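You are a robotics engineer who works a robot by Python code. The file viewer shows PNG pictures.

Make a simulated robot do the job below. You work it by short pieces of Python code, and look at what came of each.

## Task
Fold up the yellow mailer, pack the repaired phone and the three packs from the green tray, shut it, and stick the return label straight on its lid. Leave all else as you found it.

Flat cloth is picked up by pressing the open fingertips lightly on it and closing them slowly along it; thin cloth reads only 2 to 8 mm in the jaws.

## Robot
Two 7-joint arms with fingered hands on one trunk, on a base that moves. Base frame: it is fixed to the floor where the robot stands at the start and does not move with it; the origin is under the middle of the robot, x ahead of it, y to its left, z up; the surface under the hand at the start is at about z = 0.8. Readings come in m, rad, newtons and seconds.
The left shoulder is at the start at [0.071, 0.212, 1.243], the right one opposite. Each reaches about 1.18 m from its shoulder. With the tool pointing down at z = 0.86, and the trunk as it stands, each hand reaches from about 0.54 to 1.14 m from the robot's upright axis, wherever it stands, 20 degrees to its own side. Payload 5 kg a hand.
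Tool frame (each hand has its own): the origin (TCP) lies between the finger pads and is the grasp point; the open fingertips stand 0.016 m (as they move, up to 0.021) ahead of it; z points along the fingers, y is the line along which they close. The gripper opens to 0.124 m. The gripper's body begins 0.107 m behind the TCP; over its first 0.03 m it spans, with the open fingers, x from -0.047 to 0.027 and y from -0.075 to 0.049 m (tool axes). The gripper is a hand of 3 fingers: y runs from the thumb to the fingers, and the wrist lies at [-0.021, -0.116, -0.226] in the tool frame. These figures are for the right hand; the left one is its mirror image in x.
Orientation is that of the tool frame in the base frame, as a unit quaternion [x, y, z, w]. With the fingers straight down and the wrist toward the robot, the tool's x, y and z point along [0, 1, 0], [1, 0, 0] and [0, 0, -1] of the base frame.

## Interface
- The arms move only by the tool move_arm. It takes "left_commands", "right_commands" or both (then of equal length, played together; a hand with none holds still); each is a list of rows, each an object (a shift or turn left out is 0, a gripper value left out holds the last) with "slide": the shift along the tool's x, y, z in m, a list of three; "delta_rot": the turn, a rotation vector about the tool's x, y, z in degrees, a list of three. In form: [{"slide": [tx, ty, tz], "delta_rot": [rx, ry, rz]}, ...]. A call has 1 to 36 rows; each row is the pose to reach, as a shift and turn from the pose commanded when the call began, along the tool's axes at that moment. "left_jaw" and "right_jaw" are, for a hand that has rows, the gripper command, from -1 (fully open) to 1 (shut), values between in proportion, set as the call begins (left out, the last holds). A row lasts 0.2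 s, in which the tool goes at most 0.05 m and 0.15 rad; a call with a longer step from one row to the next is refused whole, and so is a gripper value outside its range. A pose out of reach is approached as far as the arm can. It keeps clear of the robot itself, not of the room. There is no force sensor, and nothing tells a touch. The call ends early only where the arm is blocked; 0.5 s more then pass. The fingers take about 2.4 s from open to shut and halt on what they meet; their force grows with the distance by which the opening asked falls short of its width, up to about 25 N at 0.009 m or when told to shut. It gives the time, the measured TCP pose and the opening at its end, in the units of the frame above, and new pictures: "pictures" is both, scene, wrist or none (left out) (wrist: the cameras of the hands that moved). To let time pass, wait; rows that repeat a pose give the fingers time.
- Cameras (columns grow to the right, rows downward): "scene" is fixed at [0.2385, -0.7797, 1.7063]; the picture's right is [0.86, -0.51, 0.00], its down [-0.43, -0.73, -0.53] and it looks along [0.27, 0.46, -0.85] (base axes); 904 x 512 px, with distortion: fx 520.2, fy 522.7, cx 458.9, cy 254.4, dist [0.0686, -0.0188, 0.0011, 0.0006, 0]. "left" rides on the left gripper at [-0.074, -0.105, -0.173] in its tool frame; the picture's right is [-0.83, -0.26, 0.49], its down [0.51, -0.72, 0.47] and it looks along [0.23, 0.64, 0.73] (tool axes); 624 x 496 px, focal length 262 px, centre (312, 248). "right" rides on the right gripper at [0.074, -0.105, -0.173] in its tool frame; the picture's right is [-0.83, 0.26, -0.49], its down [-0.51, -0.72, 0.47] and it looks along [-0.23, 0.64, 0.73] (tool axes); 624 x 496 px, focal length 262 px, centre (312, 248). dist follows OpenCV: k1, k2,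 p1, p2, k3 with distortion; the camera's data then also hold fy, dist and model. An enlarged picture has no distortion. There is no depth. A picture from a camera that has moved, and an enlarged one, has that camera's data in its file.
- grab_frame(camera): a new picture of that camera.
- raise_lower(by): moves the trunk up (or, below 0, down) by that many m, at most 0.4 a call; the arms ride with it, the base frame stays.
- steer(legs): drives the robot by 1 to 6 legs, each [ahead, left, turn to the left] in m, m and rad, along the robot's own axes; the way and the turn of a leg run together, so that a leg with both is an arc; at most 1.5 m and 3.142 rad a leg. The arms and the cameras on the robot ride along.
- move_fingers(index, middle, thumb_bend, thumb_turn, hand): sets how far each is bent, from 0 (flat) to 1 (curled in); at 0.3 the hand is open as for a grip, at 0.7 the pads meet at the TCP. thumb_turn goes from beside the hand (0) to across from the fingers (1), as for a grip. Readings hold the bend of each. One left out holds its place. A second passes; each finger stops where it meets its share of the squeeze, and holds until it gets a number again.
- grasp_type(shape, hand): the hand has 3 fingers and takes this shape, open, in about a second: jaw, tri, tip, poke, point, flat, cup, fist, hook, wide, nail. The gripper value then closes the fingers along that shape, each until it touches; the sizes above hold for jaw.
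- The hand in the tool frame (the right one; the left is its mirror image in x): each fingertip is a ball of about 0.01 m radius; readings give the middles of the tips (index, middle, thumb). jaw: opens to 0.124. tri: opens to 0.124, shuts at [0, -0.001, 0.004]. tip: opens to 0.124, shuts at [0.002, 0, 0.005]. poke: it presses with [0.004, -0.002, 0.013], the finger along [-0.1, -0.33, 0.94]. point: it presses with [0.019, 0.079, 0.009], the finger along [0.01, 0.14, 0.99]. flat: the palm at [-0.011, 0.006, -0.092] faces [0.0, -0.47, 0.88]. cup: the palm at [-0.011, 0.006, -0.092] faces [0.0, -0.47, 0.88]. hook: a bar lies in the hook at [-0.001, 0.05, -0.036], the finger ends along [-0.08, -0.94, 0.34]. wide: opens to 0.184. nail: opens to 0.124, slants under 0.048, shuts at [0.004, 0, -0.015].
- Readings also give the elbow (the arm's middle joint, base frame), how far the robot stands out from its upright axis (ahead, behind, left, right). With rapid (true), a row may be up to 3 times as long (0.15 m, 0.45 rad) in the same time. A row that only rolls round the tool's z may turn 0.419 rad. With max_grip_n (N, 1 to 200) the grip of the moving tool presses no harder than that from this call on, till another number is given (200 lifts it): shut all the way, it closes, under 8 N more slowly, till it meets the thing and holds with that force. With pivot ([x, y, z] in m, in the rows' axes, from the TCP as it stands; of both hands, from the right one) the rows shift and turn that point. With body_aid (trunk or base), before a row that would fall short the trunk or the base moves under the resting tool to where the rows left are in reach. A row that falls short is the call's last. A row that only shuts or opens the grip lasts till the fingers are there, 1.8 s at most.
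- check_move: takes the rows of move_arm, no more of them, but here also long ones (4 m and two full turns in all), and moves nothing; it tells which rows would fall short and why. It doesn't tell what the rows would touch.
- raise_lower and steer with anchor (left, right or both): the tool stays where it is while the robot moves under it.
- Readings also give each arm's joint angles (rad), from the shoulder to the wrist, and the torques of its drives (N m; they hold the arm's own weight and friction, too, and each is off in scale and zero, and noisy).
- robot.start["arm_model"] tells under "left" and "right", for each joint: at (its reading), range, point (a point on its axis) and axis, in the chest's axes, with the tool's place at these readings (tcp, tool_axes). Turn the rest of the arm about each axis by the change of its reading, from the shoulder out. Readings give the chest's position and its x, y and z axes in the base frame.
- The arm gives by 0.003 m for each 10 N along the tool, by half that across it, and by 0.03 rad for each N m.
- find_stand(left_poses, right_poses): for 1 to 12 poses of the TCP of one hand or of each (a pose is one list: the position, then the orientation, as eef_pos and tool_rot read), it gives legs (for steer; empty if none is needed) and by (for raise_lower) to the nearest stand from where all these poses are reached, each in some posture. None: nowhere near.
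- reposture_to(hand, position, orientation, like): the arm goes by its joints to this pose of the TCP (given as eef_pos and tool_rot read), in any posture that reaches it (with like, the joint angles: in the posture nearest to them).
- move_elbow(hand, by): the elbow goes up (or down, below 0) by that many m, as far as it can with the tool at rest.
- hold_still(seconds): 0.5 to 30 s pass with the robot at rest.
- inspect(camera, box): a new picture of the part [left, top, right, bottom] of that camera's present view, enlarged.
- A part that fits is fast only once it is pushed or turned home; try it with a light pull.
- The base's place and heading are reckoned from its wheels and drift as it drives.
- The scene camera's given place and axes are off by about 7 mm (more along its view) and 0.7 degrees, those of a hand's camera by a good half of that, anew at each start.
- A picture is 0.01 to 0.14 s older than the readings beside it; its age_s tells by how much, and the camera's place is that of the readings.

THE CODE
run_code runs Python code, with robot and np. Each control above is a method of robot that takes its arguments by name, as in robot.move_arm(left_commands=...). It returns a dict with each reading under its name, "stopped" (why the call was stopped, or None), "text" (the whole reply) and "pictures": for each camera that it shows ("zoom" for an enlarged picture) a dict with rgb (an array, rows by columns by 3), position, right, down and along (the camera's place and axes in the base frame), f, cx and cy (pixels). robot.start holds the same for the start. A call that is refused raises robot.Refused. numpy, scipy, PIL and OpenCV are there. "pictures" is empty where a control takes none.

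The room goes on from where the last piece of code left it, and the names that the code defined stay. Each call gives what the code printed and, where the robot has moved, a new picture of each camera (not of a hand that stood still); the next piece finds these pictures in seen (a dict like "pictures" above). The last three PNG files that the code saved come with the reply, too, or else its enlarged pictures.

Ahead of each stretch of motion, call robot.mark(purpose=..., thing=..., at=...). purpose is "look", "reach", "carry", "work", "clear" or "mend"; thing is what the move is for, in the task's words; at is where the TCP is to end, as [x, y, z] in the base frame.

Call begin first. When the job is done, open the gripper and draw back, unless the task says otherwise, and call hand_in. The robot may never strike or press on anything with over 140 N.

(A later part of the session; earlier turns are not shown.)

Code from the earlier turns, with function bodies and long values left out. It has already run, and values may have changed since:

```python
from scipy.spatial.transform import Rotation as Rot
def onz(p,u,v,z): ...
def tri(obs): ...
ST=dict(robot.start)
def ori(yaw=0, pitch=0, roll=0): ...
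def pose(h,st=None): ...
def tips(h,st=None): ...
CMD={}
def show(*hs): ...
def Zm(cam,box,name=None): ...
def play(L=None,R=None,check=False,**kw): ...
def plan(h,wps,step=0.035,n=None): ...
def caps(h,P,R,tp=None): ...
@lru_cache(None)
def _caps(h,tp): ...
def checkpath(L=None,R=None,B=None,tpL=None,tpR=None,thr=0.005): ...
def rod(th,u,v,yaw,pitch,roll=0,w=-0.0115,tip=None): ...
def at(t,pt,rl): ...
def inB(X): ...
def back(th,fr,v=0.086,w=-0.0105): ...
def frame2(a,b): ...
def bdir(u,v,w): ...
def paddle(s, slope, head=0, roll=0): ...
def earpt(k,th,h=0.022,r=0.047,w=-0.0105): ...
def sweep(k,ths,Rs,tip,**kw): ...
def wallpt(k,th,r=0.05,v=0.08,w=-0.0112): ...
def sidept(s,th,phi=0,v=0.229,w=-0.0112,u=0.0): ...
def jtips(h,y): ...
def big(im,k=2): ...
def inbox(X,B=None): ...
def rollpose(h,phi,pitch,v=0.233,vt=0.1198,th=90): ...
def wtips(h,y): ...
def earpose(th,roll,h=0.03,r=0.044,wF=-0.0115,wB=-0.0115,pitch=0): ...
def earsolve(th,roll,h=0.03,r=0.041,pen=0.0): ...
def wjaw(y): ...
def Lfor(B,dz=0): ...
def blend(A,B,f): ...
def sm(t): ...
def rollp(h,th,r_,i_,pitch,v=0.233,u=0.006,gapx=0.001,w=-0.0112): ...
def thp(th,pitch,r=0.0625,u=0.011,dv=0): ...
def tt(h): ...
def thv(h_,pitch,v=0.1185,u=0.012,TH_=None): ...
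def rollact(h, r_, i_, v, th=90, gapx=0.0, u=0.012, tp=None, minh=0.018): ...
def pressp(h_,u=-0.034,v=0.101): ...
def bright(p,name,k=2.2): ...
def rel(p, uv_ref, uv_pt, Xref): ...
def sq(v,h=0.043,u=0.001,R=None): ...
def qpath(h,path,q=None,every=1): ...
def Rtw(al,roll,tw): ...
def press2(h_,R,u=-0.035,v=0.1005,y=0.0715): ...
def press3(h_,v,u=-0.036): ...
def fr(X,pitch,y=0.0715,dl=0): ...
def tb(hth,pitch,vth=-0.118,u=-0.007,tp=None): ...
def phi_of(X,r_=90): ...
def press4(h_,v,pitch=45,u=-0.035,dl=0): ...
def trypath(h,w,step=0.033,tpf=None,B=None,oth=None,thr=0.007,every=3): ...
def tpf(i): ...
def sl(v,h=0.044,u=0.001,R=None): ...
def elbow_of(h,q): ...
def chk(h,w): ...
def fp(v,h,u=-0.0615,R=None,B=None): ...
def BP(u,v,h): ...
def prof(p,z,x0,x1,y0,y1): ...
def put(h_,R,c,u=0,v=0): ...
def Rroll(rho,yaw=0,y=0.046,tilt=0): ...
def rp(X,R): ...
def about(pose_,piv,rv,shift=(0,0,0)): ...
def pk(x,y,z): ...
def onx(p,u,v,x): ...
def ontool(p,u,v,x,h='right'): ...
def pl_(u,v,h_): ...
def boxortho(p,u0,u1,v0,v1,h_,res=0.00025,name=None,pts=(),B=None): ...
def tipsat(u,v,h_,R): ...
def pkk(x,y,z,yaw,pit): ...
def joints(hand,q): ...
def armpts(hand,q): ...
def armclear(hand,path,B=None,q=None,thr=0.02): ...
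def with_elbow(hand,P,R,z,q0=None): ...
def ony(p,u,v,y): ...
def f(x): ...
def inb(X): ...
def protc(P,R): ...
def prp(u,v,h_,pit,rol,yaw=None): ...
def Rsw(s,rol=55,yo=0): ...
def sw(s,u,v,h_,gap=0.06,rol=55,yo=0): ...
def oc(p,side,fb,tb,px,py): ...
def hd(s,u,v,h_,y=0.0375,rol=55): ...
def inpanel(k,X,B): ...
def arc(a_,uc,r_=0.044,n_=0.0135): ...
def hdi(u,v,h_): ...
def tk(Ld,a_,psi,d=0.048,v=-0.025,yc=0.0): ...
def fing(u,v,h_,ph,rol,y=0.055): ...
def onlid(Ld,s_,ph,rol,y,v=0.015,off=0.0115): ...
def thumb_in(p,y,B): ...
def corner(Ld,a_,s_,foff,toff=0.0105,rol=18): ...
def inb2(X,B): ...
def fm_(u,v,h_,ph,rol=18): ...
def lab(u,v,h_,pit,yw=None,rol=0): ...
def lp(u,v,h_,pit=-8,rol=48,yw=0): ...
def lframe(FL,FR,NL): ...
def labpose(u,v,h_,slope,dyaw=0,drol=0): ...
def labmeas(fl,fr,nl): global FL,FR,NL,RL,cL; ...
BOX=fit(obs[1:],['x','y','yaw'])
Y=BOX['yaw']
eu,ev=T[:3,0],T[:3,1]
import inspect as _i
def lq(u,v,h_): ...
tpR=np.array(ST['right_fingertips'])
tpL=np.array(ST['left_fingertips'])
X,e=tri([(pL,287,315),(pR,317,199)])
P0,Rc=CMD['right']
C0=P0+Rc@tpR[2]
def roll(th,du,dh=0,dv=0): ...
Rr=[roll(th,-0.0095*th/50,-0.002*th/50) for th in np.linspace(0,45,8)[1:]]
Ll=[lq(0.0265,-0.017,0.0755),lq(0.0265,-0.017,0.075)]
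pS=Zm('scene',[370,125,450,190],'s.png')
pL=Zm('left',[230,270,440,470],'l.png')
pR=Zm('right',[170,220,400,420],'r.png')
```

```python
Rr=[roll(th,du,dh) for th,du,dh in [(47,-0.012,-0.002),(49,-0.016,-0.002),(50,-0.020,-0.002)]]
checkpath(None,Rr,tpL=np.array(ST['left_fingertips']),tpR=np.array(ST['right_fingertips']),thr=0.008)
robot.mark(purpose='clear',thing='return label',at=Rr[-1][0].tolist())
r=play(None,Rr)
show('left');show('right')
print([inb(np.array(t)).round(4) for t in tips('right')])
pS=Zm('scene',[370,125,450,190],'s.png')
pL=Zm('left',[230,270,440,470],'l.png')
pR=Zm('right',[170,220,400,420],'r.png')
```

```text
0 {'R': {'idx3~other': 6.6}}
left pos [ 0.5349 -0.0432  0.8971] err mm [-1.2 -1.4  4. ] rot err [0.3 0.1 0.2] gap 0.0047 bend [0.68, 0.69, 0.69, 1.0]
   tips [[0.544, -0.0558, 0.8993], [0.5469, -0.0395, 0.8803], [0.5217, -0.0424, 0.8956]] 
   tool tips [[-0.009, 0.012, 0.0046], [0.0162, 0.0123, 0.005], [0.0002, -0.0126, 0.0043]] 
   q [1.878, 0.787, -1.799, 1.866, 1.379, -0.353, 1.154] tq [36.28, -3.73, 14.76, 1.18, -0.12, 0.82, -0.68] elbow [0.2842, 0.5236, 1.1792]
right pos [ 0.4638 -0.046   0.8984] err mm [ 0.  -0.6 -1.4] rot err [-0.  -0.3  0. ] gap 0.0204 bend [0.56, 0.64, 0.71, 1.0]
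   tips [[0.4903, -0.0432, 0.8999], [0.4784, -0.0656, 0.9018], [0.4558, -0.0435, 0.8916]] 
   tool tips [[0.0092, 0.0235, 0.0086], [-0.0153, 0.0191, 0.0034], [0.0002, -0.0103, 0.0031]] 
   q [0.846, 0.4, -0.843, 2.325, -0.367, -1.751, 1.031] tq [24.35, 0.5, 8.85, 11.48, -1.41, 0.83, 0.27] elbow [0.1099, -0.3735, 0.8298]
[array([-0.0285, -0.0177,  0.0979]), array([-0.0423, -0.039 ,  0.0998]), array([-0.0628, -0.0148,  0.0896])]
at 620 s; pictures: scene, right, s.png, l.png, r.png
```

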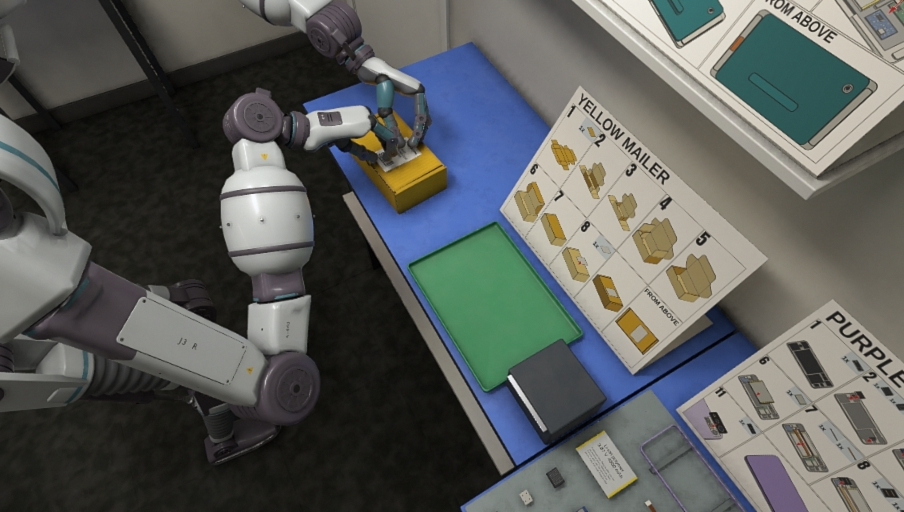

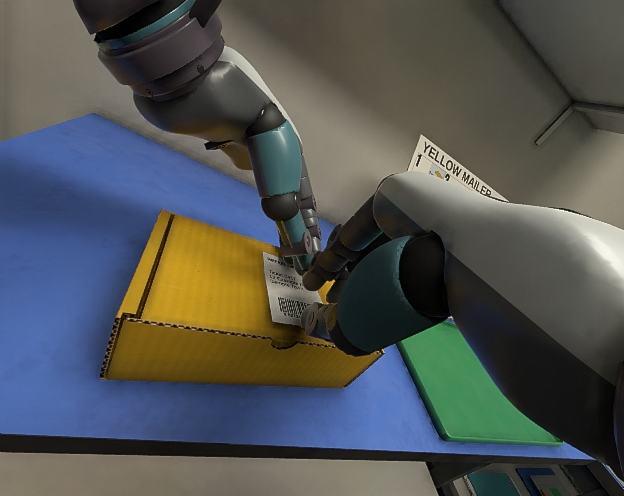

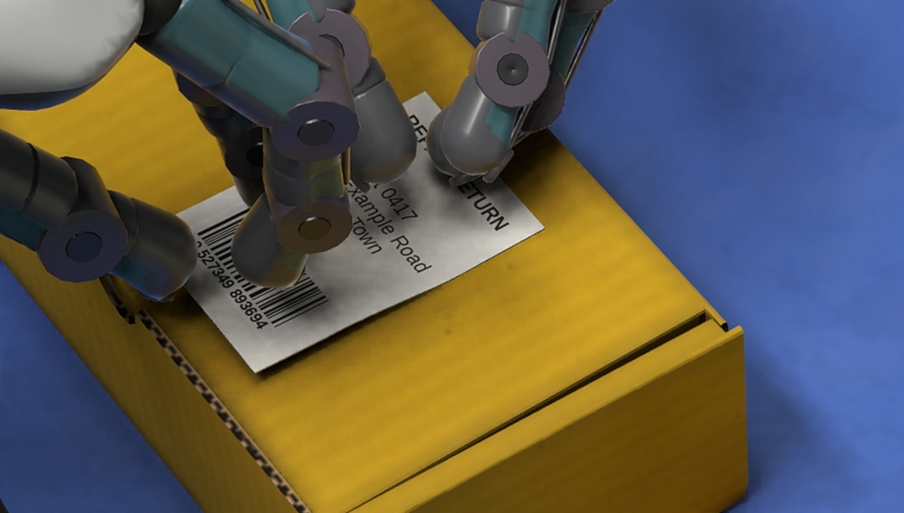

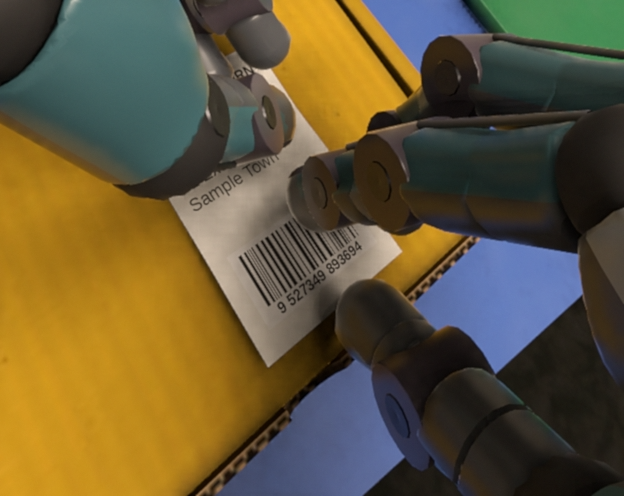

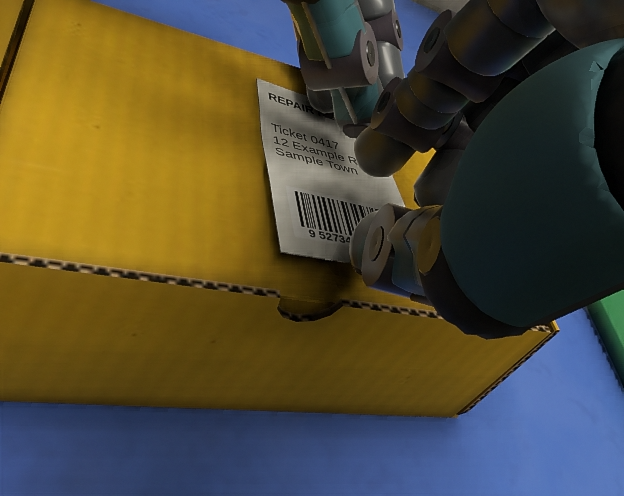

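```python
BOXold=dict(BOX)
pS0=Zm('scene',[335,100,465,220],'s0.png')
boxortho(pS,-0.08,0.07,-0.12,0.05,0.0695,res=0.0002,name='o.png');
for nm,obs in {'NL':[(pL,268,367),(pR,280,252),(pS,177,213)],'NR':[(pL,401,251),(pS,255,373)],'FL':[(pR,257,79),(pS,426,92)]}.items():
    X,e=tri(obs);print(nm,inb(X).round(4),e)
print(inb(onz(pS,544,228,0.802+0.070)).round(4))
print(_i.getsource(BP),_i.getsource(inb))
```

```text
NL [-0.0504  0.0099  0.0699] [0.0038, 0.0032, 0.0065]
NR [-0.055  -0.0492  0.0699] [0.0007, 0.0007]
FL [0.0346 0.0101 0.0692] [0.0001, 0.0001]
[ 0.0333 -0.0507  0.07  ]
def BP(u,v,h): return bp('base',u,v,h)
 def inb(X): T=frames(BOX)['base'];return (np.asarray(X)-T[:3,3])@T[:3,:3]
at 620 s; pictures: s0.png, o.png
```

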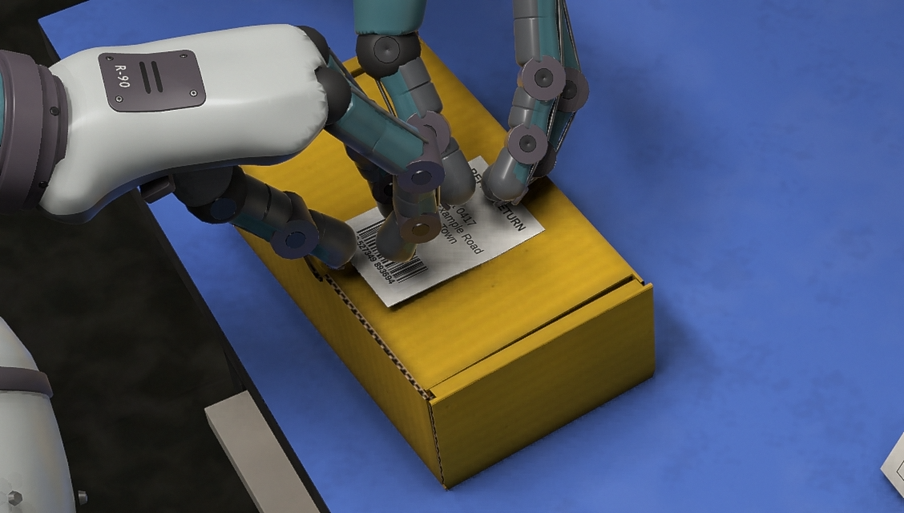

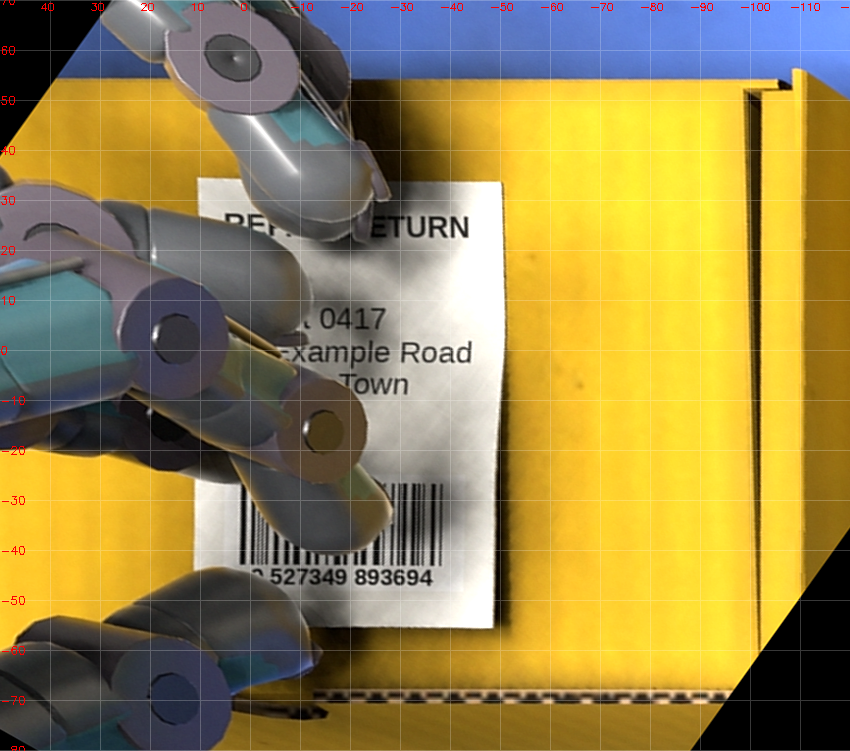

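```python
BOX['x']=BOXold['x']-0.006*eu[0];BOX['y']=BOXold['y']-0.006*eu[1]
P0,Rc=CMD['right']
Rend=(np.array([0.425,-0.175,0.985]),ori(Y+15,22,10))
Rr=plan('right',[(P0+np.array([-0.012,-0.010,0.025]),Rc),(P0+np.array([-0.030,-0.060,0.065]),None),Rend],n=7)
def wz(u): return 0.0785+np.interp(u,[-0.045,0.032],[-0.0042,0])
Ll=[CMD['left']]*4+[lq(0.031,-0.016,0.077)]+[lq(u,-0.0145,wz(u)) for u in np.linspace(0.026,-0.041,9)]
checkpath(Ll,Rr,tpL=np.array(ST['left_fingertips']),tpR=wtips('right',0.03),thr=0.006)
play(Ll,Rr,check=True);print(armclear('right',Rr),armclear('left',Ll))
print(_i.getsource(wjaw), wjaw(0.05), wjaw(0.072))
```

```text
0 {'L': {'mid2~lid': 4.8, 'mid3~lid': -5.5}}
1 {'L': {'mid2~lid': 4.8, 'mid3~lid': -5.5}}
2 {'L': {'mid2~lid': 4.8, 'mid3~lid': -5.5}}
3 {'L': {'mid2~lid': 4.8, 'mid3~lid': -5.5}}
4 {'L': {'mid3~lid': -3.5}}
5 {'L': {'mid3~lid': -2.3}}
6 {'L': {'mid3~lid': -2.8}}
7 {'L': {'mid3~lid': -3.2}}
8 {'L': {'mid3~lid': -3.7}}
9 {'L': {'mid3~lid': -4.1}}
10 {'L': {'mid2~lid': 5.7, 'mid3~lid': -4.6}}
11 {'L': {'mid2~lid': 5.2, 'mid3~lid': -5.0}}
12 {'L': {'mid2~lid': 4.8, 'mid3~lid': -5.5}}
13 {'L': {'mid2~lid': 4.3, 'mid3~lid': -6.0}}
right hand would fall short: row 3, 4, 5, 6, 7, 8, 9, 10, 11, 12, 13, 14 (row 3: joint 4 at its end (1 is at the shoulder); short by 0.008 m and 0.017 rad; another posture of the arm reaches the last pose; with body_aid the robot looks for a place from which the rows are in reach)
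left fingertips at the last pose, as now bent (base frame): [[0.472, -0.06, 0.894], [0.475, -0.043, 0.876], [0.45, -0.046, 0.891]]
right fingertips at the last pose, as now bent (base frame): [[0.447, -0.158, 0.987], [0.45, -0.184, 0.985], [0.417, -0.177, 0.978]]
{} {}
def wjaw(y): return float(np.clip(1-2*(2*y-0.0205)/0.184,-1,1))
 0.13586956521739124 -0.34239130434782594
at 620 s; pictures: scene
```

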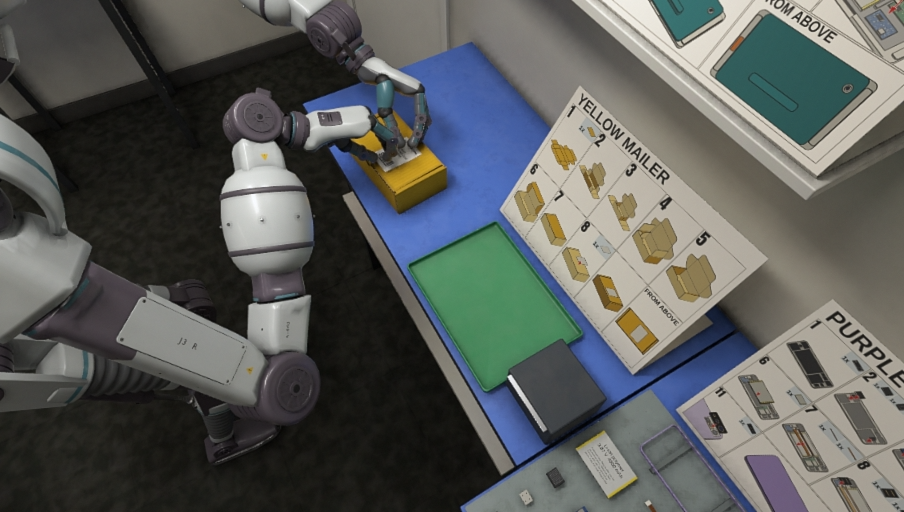

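```python
Rend=(np.array([0.445,-0.245,0.945]),ori(Y+22,52,10))
Rr=plan('right',[(P0+np.array([-0.004,-0.012,0.022]),None),(P0+np.array([-0.012,-0.075,0.048]),ori(Y+5,35,10)),Rend],n=8)
checkpath(None,Rr,tpL=np.array(ST['left_fingertips']),tpR=wtips('right',0.03),thr=0.012)
Ll=[CMD['left']]*4+[lq(0.031,-0.016,0.077)]+[lq(u,-0.0145,wz(u)) for u in np.linspace(0.026,-0.041,9)]
play(Ll,Rr,check=True);print(armclear('right',Rr))
print([np.round(np.linalg.norm(b[0]-a[0]),3) for a,b in zip([CMD['right']]+Rr,Rr)])
```

```text
every row is in reach
left fingertips at the last pose, as now bent (base frame): [[0.472, -0.06, 0.894], [0.475, -0.043, 0.876], [0.45, -0.046, 0.891]]
right fingertips at the last pose, as now bent (base frame): [[0.462, -0.23, 0.96], [0.467, -0.254, 0.955], [0.441, -0.246, 0.935]]
{}
[np.float64(0.026), np.float64(0.016), np.float64(0.019), np.float64(0.02), np.float64(0.029), np.float64(0.042), np.float64(0.037), np.float64(0.028)]
at 620 s; pictures: scene
```

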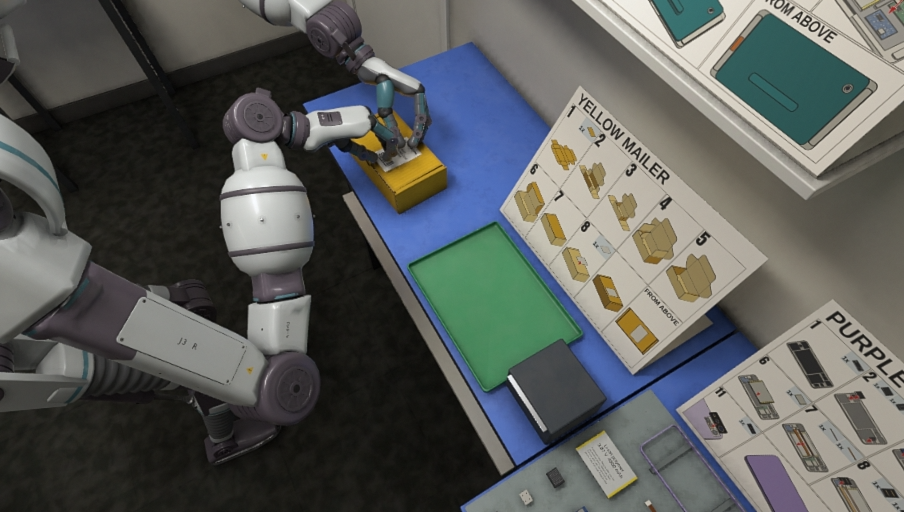

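```python
robot.mark(purpose='clear',thing='return label',at=Rend[0].tolist())
r=play(None,Rr[:4])
Ll=[lq(0.031,-0.016,0.077)]+[lq(u,-0.0145,wz(u)) for u in np.linspace(0.026,-0.041,9)]
robot.mark(purpose='work',thing='return label',at=Ll[-1][0].tolist())
r=play(Ll,Rr[4:],right_jaw=wjaw(0.072))
show('left');show('right')
print([inb(np.array(t)).round(4) for t in tips('left')])
pS=Zm('scene',[370,125,450,190],'s.png')
boxortho(pS,-0.08,0.07,-0.12,0.05,0.0685,res=0.0002,name='o.png');
```

```text
left pos [ 0.4628 -0.0472  0.8934] err mm [ 0.1 -1.2  0.8] rot err [0.1 0.1 0.2] gap 0.0047 bend [0.68, 0.69, 0.69, 1.0]
   tips [[0.4718, -0.0598, 0.8956], [0.4749, -0.0429, 0.8782], [0.4496, -0.0464, 0.8919]] 
   tool tips [[-0.009, 0.012, 0.0046], [0.0154, 0.012, 0.0035], [0.0002, -0.0126, 0.0043]] 
   q [1.766, 0.862, -1.709, 2.049, 1.054, -0.431, 1.419] tq [34.32, -2.72, 13.77, 5.98, 0.42, 1.41, -0.62] elbow [0.2493, 0.5533, 1.1478]
right pos [ 0.4436 -0.2463  0.944 ] err mm [-1.4 -1.3 -1. ] rot err [-0.   0.1  0. ] gap 0.1237 bend [0.31, 0.31, 0.33, 0.97]
   tips [[0.4845, -0.225, 0.9957], [0.497, -0.2467, 0.9932], [0.4006, -0.2572, 0.8866]] 
   tool tips [[0.0092, 0.0685, 0.0049], [-0.0159, 0.0707, 0.0047], [-0.0001, -0.0725, 0.002]] 
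   q [0.077, 1.054, -0.044, 2.306, -0.579, -0.162, 1.66] tq [10.12, 24.07, 14.12, 12.24, -0.36, 0.0, 0.32] elbow [-0.1322, -0.6252, 1.0076]
[array([-0.0423, -0.0326,  0.0936]), array([-0.0378, -0.0161,  0.0762]), array([-0.0633, -0.0172,  0.0899])]
at 625 s; pictures: scene, right, left, s.png, o.png
```

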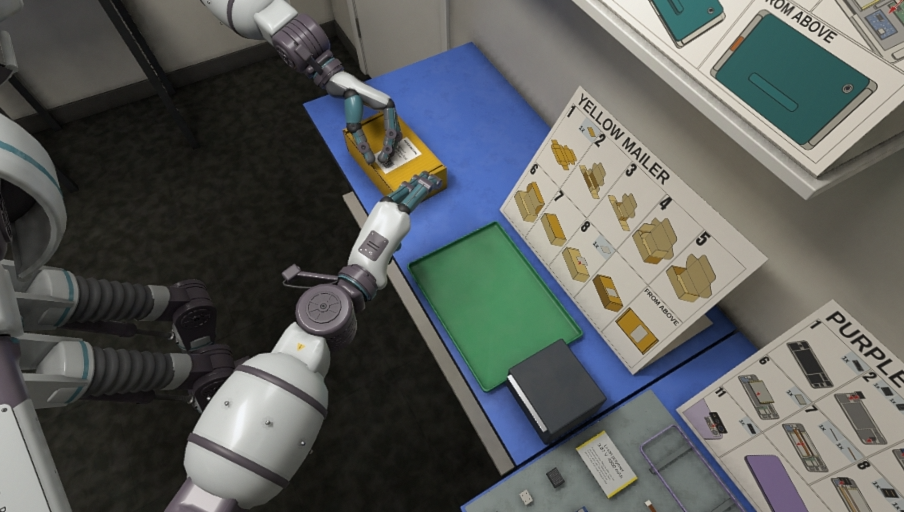

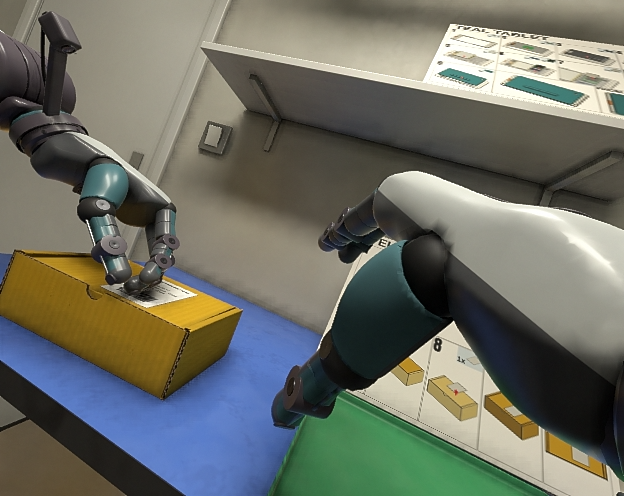

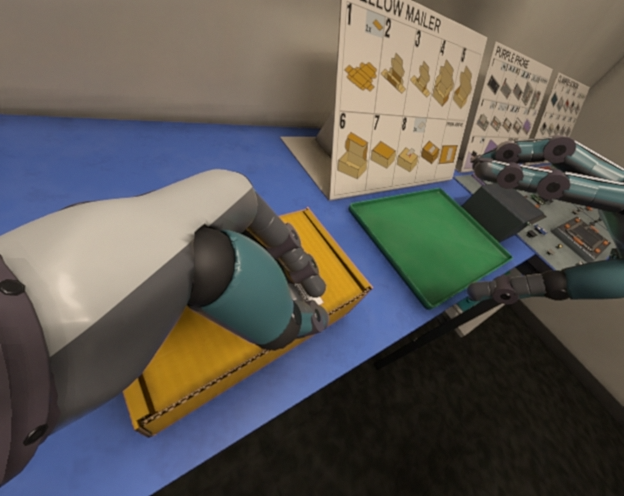

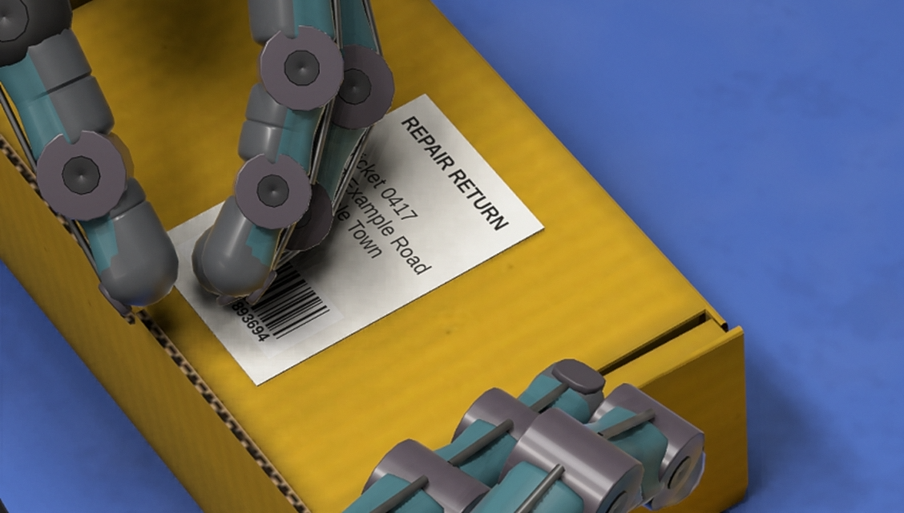

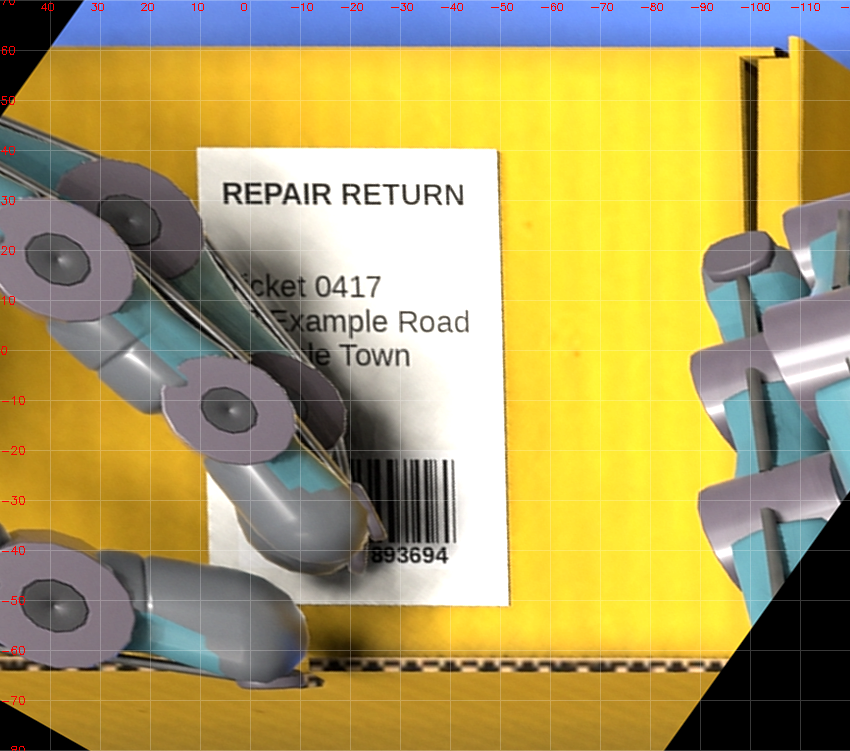

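```python
Ll=[lq(-0.041,-0.021,wz(-0.041)+0.003),lq(-0.041,-0.031,wz(-0.041)+0.003),lq(-0.041,-0.0355,wz(-0.041)+0.001),lq(-0.041,-0.0355,wz(-0.041)-0.0003)]
Ll+=[lq(u,-0.0355,wz(u)-0.0003) for u in np.linspace(-0.032,0.033,8)]
Ll+=[lq(0.033,v,wz(0.033)-0.0003) for v in np.linspace(-0.029,0.0095,6)]
Ll+=[lq(u,0.0095,wz(u)-0.0003) for u in np.linspace(0.027,-0.041,9)]
checkpath(Ll,None,tpL=np.array(ST['left_fingertips']),thr=0.003)
robot.mark(purpose='work',thing='return label',at=Ll[-1][0].tolist())
r=play(Ll,None)
show('left')
print([inb(np.array(t)).round(4) for t in tips('left')])
pS=Zm('scene',[370,125,450,190],'s.png')
boxortho(pS,-0.08,0.07,-0.12,0.05,0.0685,res=0.0002,name='o.png');
pR=Zm('right',[0,225,250,425],'r.png')
```

```text
0 {'L': {'mid3~lid': -1.3}}
1 {'L': {'mid3~lid': -1.3}}
2 {'L': {'mid3~lid': -3.3}}
3 {'L': {'mid3~lid': -4.6}}
4 {'L': {'mid3~lid': -4.2}}
5 {'L': {'mid3~lid': -3.6}}
6 {'L': {'mid3~lid': -3.1}}
7 {'L': {'mid3~lid': -2.6}}
8 {'L': {'mid3~lid': -2.1}}
9 {'L': {'mid3~lid': -1.6}}
10 {'L': {'mid3~lid': -1.1}}
11 {'L': {'mid3~lid': -0.7}}
12 {'L': {'mid3~lid': -0.7}}
13 {'L': {'mid3~lid': -0.7}}
14 {'L': {'mid3~lid': -0.7}}
15 {'L': {'mid3~lid': -0.7}}
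16 {'L': {'mid3~lid': -0.7}}
17 {'L': {'mid3~lid': -0.7}}
18 {'L': {'mid3~lid': -0.9}}
19 {'L': {'mid3~lid': -1.4}}
20 {'L': {'mid3~lid': -1.9}}
21 {'L': {'mid3~lid': -2.3}}
22 {'L': {'mid3~lid': -2.8}}
23 {'L': {'mid3~lid': -3.3}}
24 {'L': {'mid3~lid': -3.7}}
25 {'L': {'mid3~lid': -4.2}}
26 {'L': {'mid3~lid': -4.6}}
left pos [ 0.4623 -0.0211  0.8949] err mm [1.8 1.  2.6] rot err [ 0.1 -0.2  0.2] gap 0.0037 bend [0.68, 0.69, 0.69, 1.0]
   tips [[0.4713, -0.0337, 0.8972], [0.4735, -0.0167, 0.8786], [0.4491, -0.0203, 0.8933]] 
   tool tips [[-0.009, 0.012, 0.0046], [0.0163, 0.0112, 0.0045], [0.0002, -0.0126, 0.0043]] 
   q [1.796, 0.908, -1.752, 2.058, 1.105, -0.391, 1.363] tq [31.45, -1.54, 13.26, 6.62, 0.43, 0.73, -0.62] elbow [0.2396, 0.5653, 1.1602]
[array([-0.0404, -0.0066,  0.0952]), array([-0.0368,  0.0102,  0.0766]), array([-0.0614,  0.0089,  0.0913])]
at 631 s; pictures: scene, left, s.png, o.png, r.png
```

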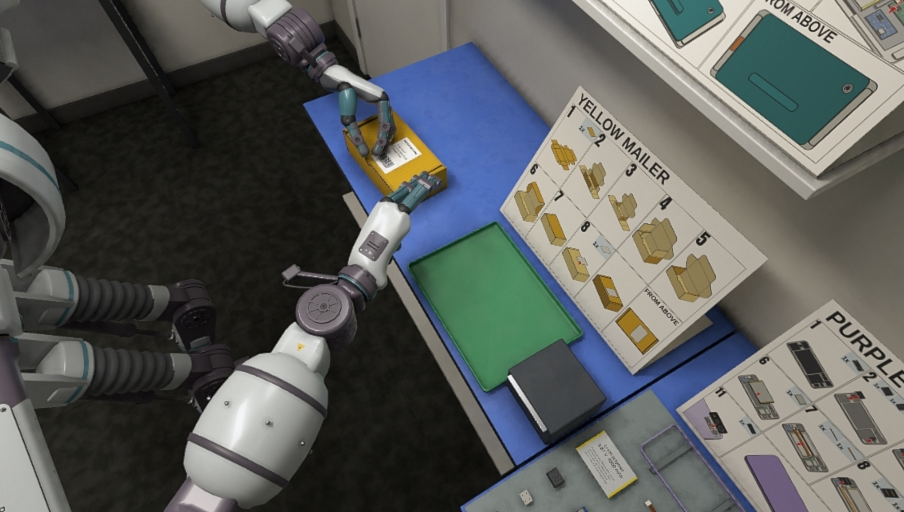

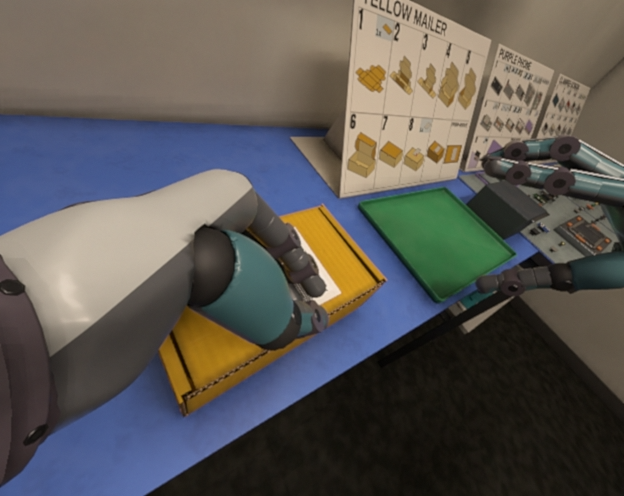

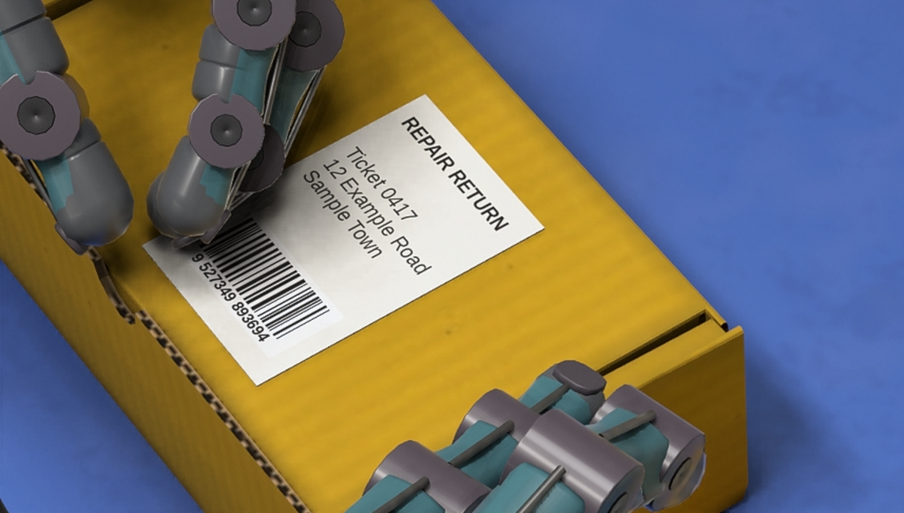

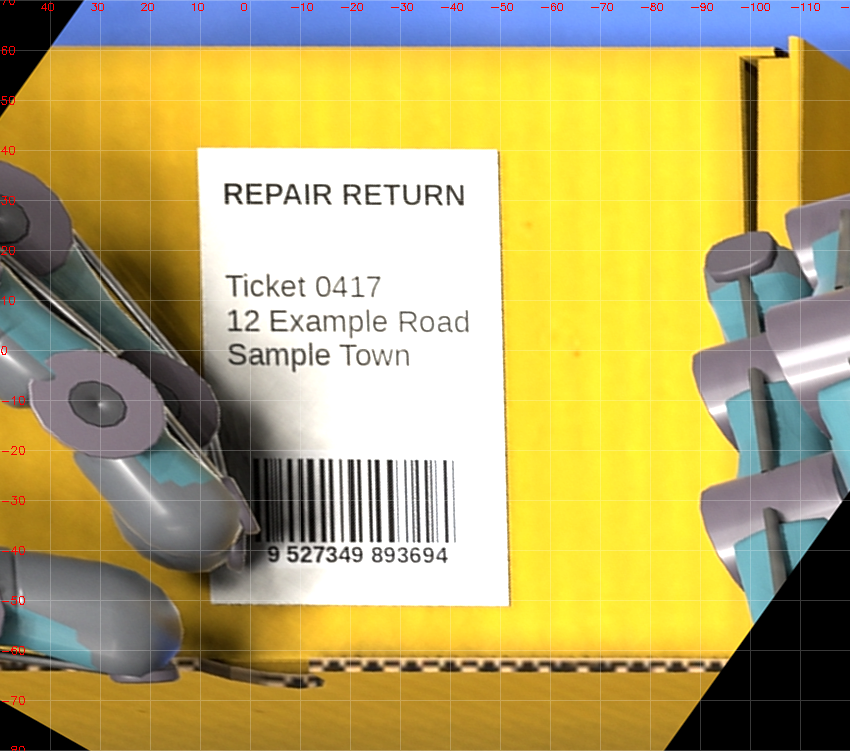

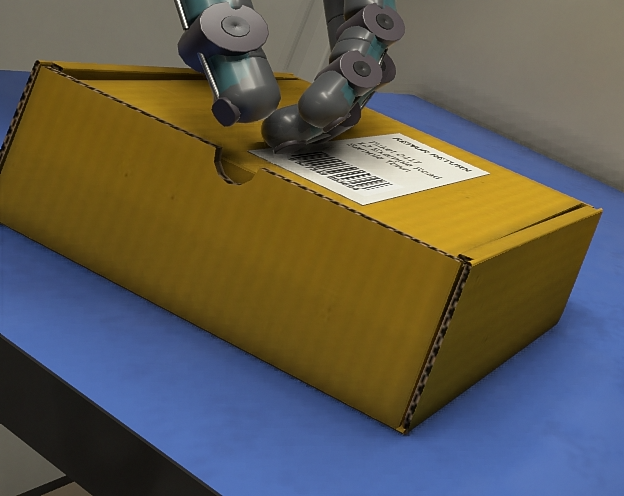

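```python
P0,Rc=CMD['left']
Lend=(np.array([0.47,0.15,1.02]),ori(Y-18,5,-42))
Ll=[(P0+np.array([0,0.002,0.018]),Rc),(P0+np.array([0,0.012,0.045]),Rc)]
sv=CMD['left'];CMD['left']=Ll[-1];Ll+=plan('left',[Lend],n=5);CMD['left']=sv
checkpath(Ll[1:],None,tpL=wtips('left',0.072),thr=0.008)
rr=play(Ll,None,check=True);print(armclear('left',Ll))
if 'every row is in reach' in rr['text']:
    robot.mark(purpose='clear',thing='yellow mailer',at=Lend[0].tolist())
    r=play(Ll,None,left_jaw=wjaw(0.072))
    show('left')
    pS=Zm('scene',[335,100,465,220],'s.png')
    pR=Zm('right',[0,225,250,425],'r.png')
    boxortho(pS,-0.08,0.075,-0.12,0.12,0.0685,res=0.00027,name='o.png');
```

```text
every row is in reach
left fingertips at the last pose, as now bent (base frame): [[0.481, 0.137, 1.023], [0.485, 0.155, 1.007], [0.458, 0.148, 1.016]]
{}
left pos [0.4723 0.1479 1.0188] err mm [ 2.3 -2.1 -1.2] rot err [-0.   0.3  0. ] gap 0.1185 bend [0.3, 0.31, 0.33, 0.97]
   tips [[0.5399, 0.1275, 1.0256], [0.5433, 0.1449, 1.0089], [0.4026, 0.1573, 1.0121]] 
   tool tips [[-0.0085, 0.0703, 0.0042], [0.0159, 0.0698, 0.0047], [0.0001, -0.0706, 0.0032]] 
   q [1.997, 1.3, -1.728, 2.222, 1.302, -0.443, 1.103] tq [28.06, -4.12, 17.28, 2.88, 0.44, 2.05, -0.27] elbow [0.0869, 0.6631, 1.2353]
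at 633 s; pictures: scene, left, s.png, r.png, o.png
```

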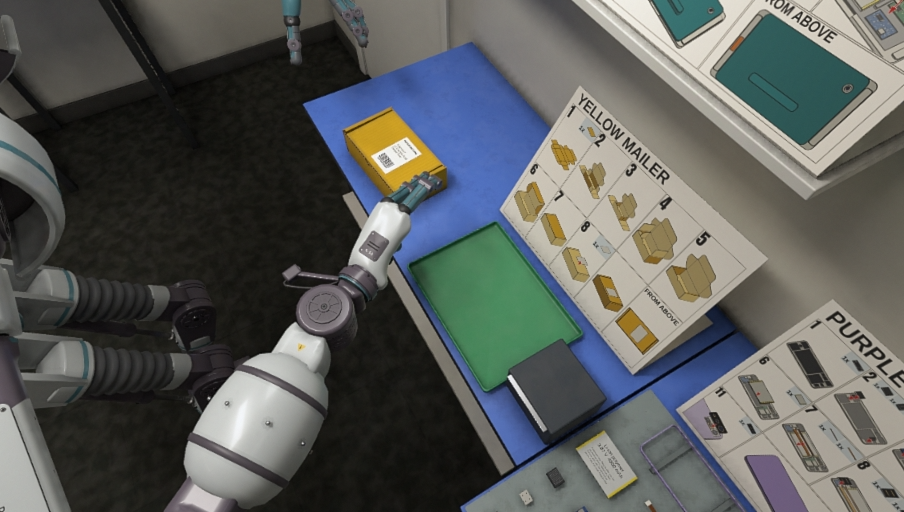

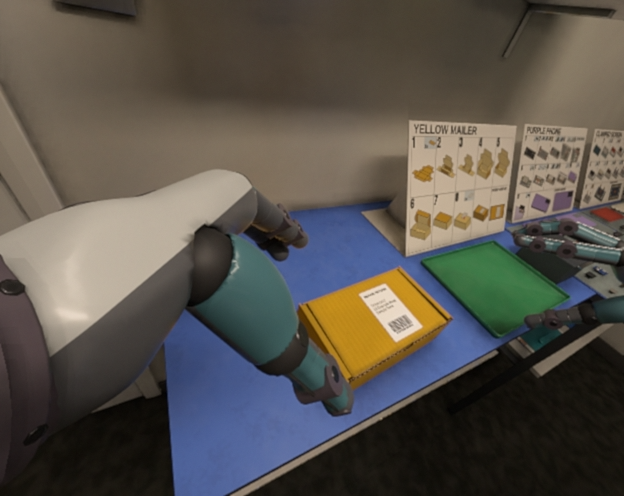

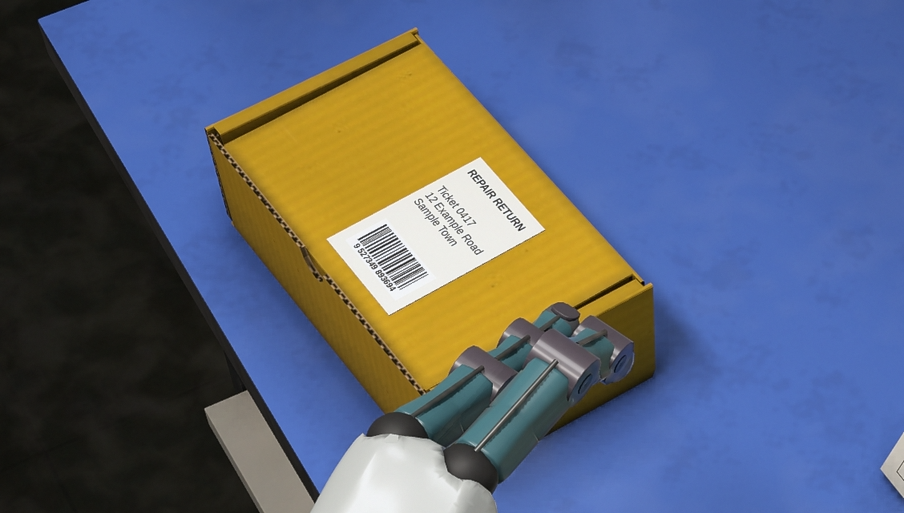

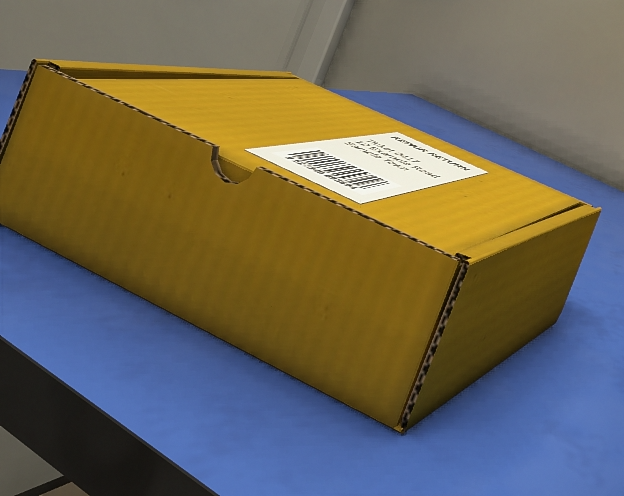

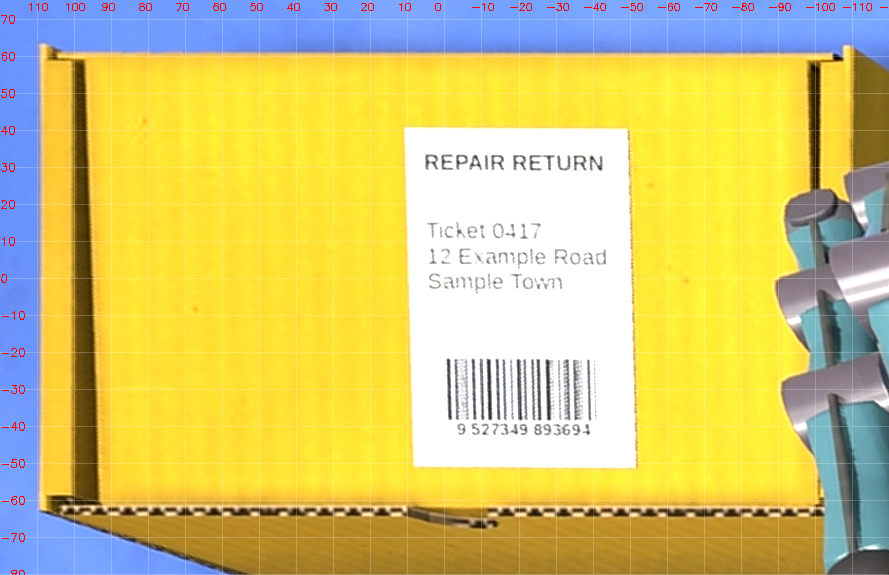

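```python
a=Zm('scene',[540,225,680,375],'a.png')
b=Zm('left',[285,250,470,400],'b.png')
c=Zm('scene',[390,210,640,460],'c.png')
```

```text
at 633 s; pictures: a.png, b.png, c.png
```

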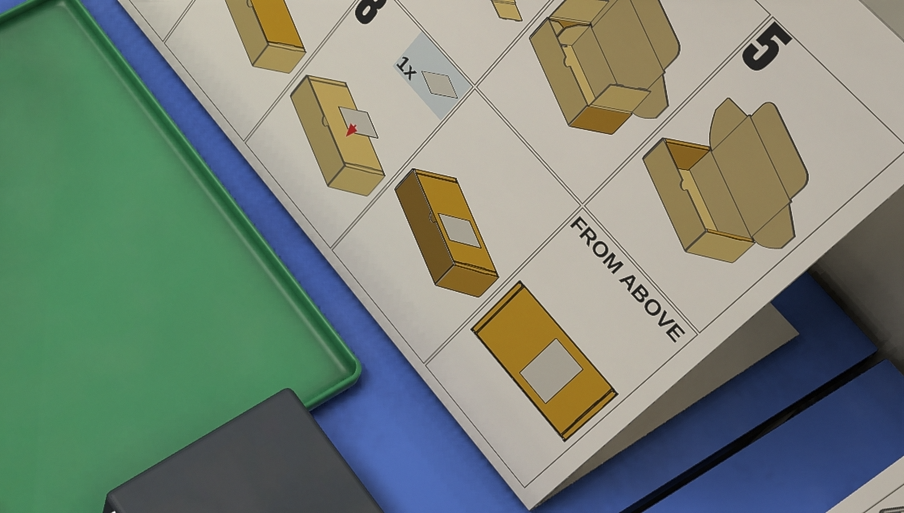

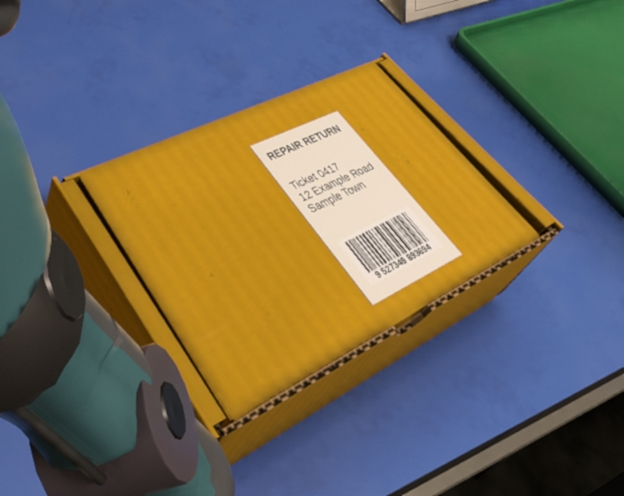

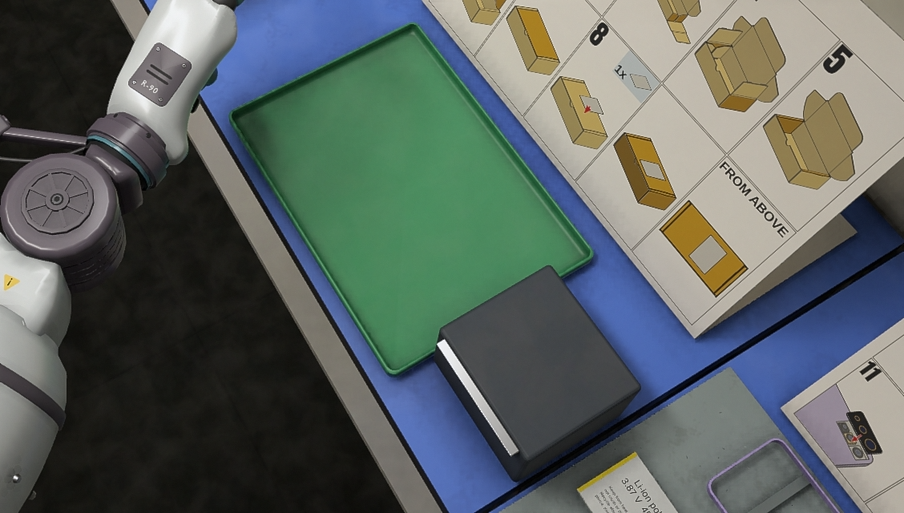

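Request:
hand_in()

```text
Handed in.
```

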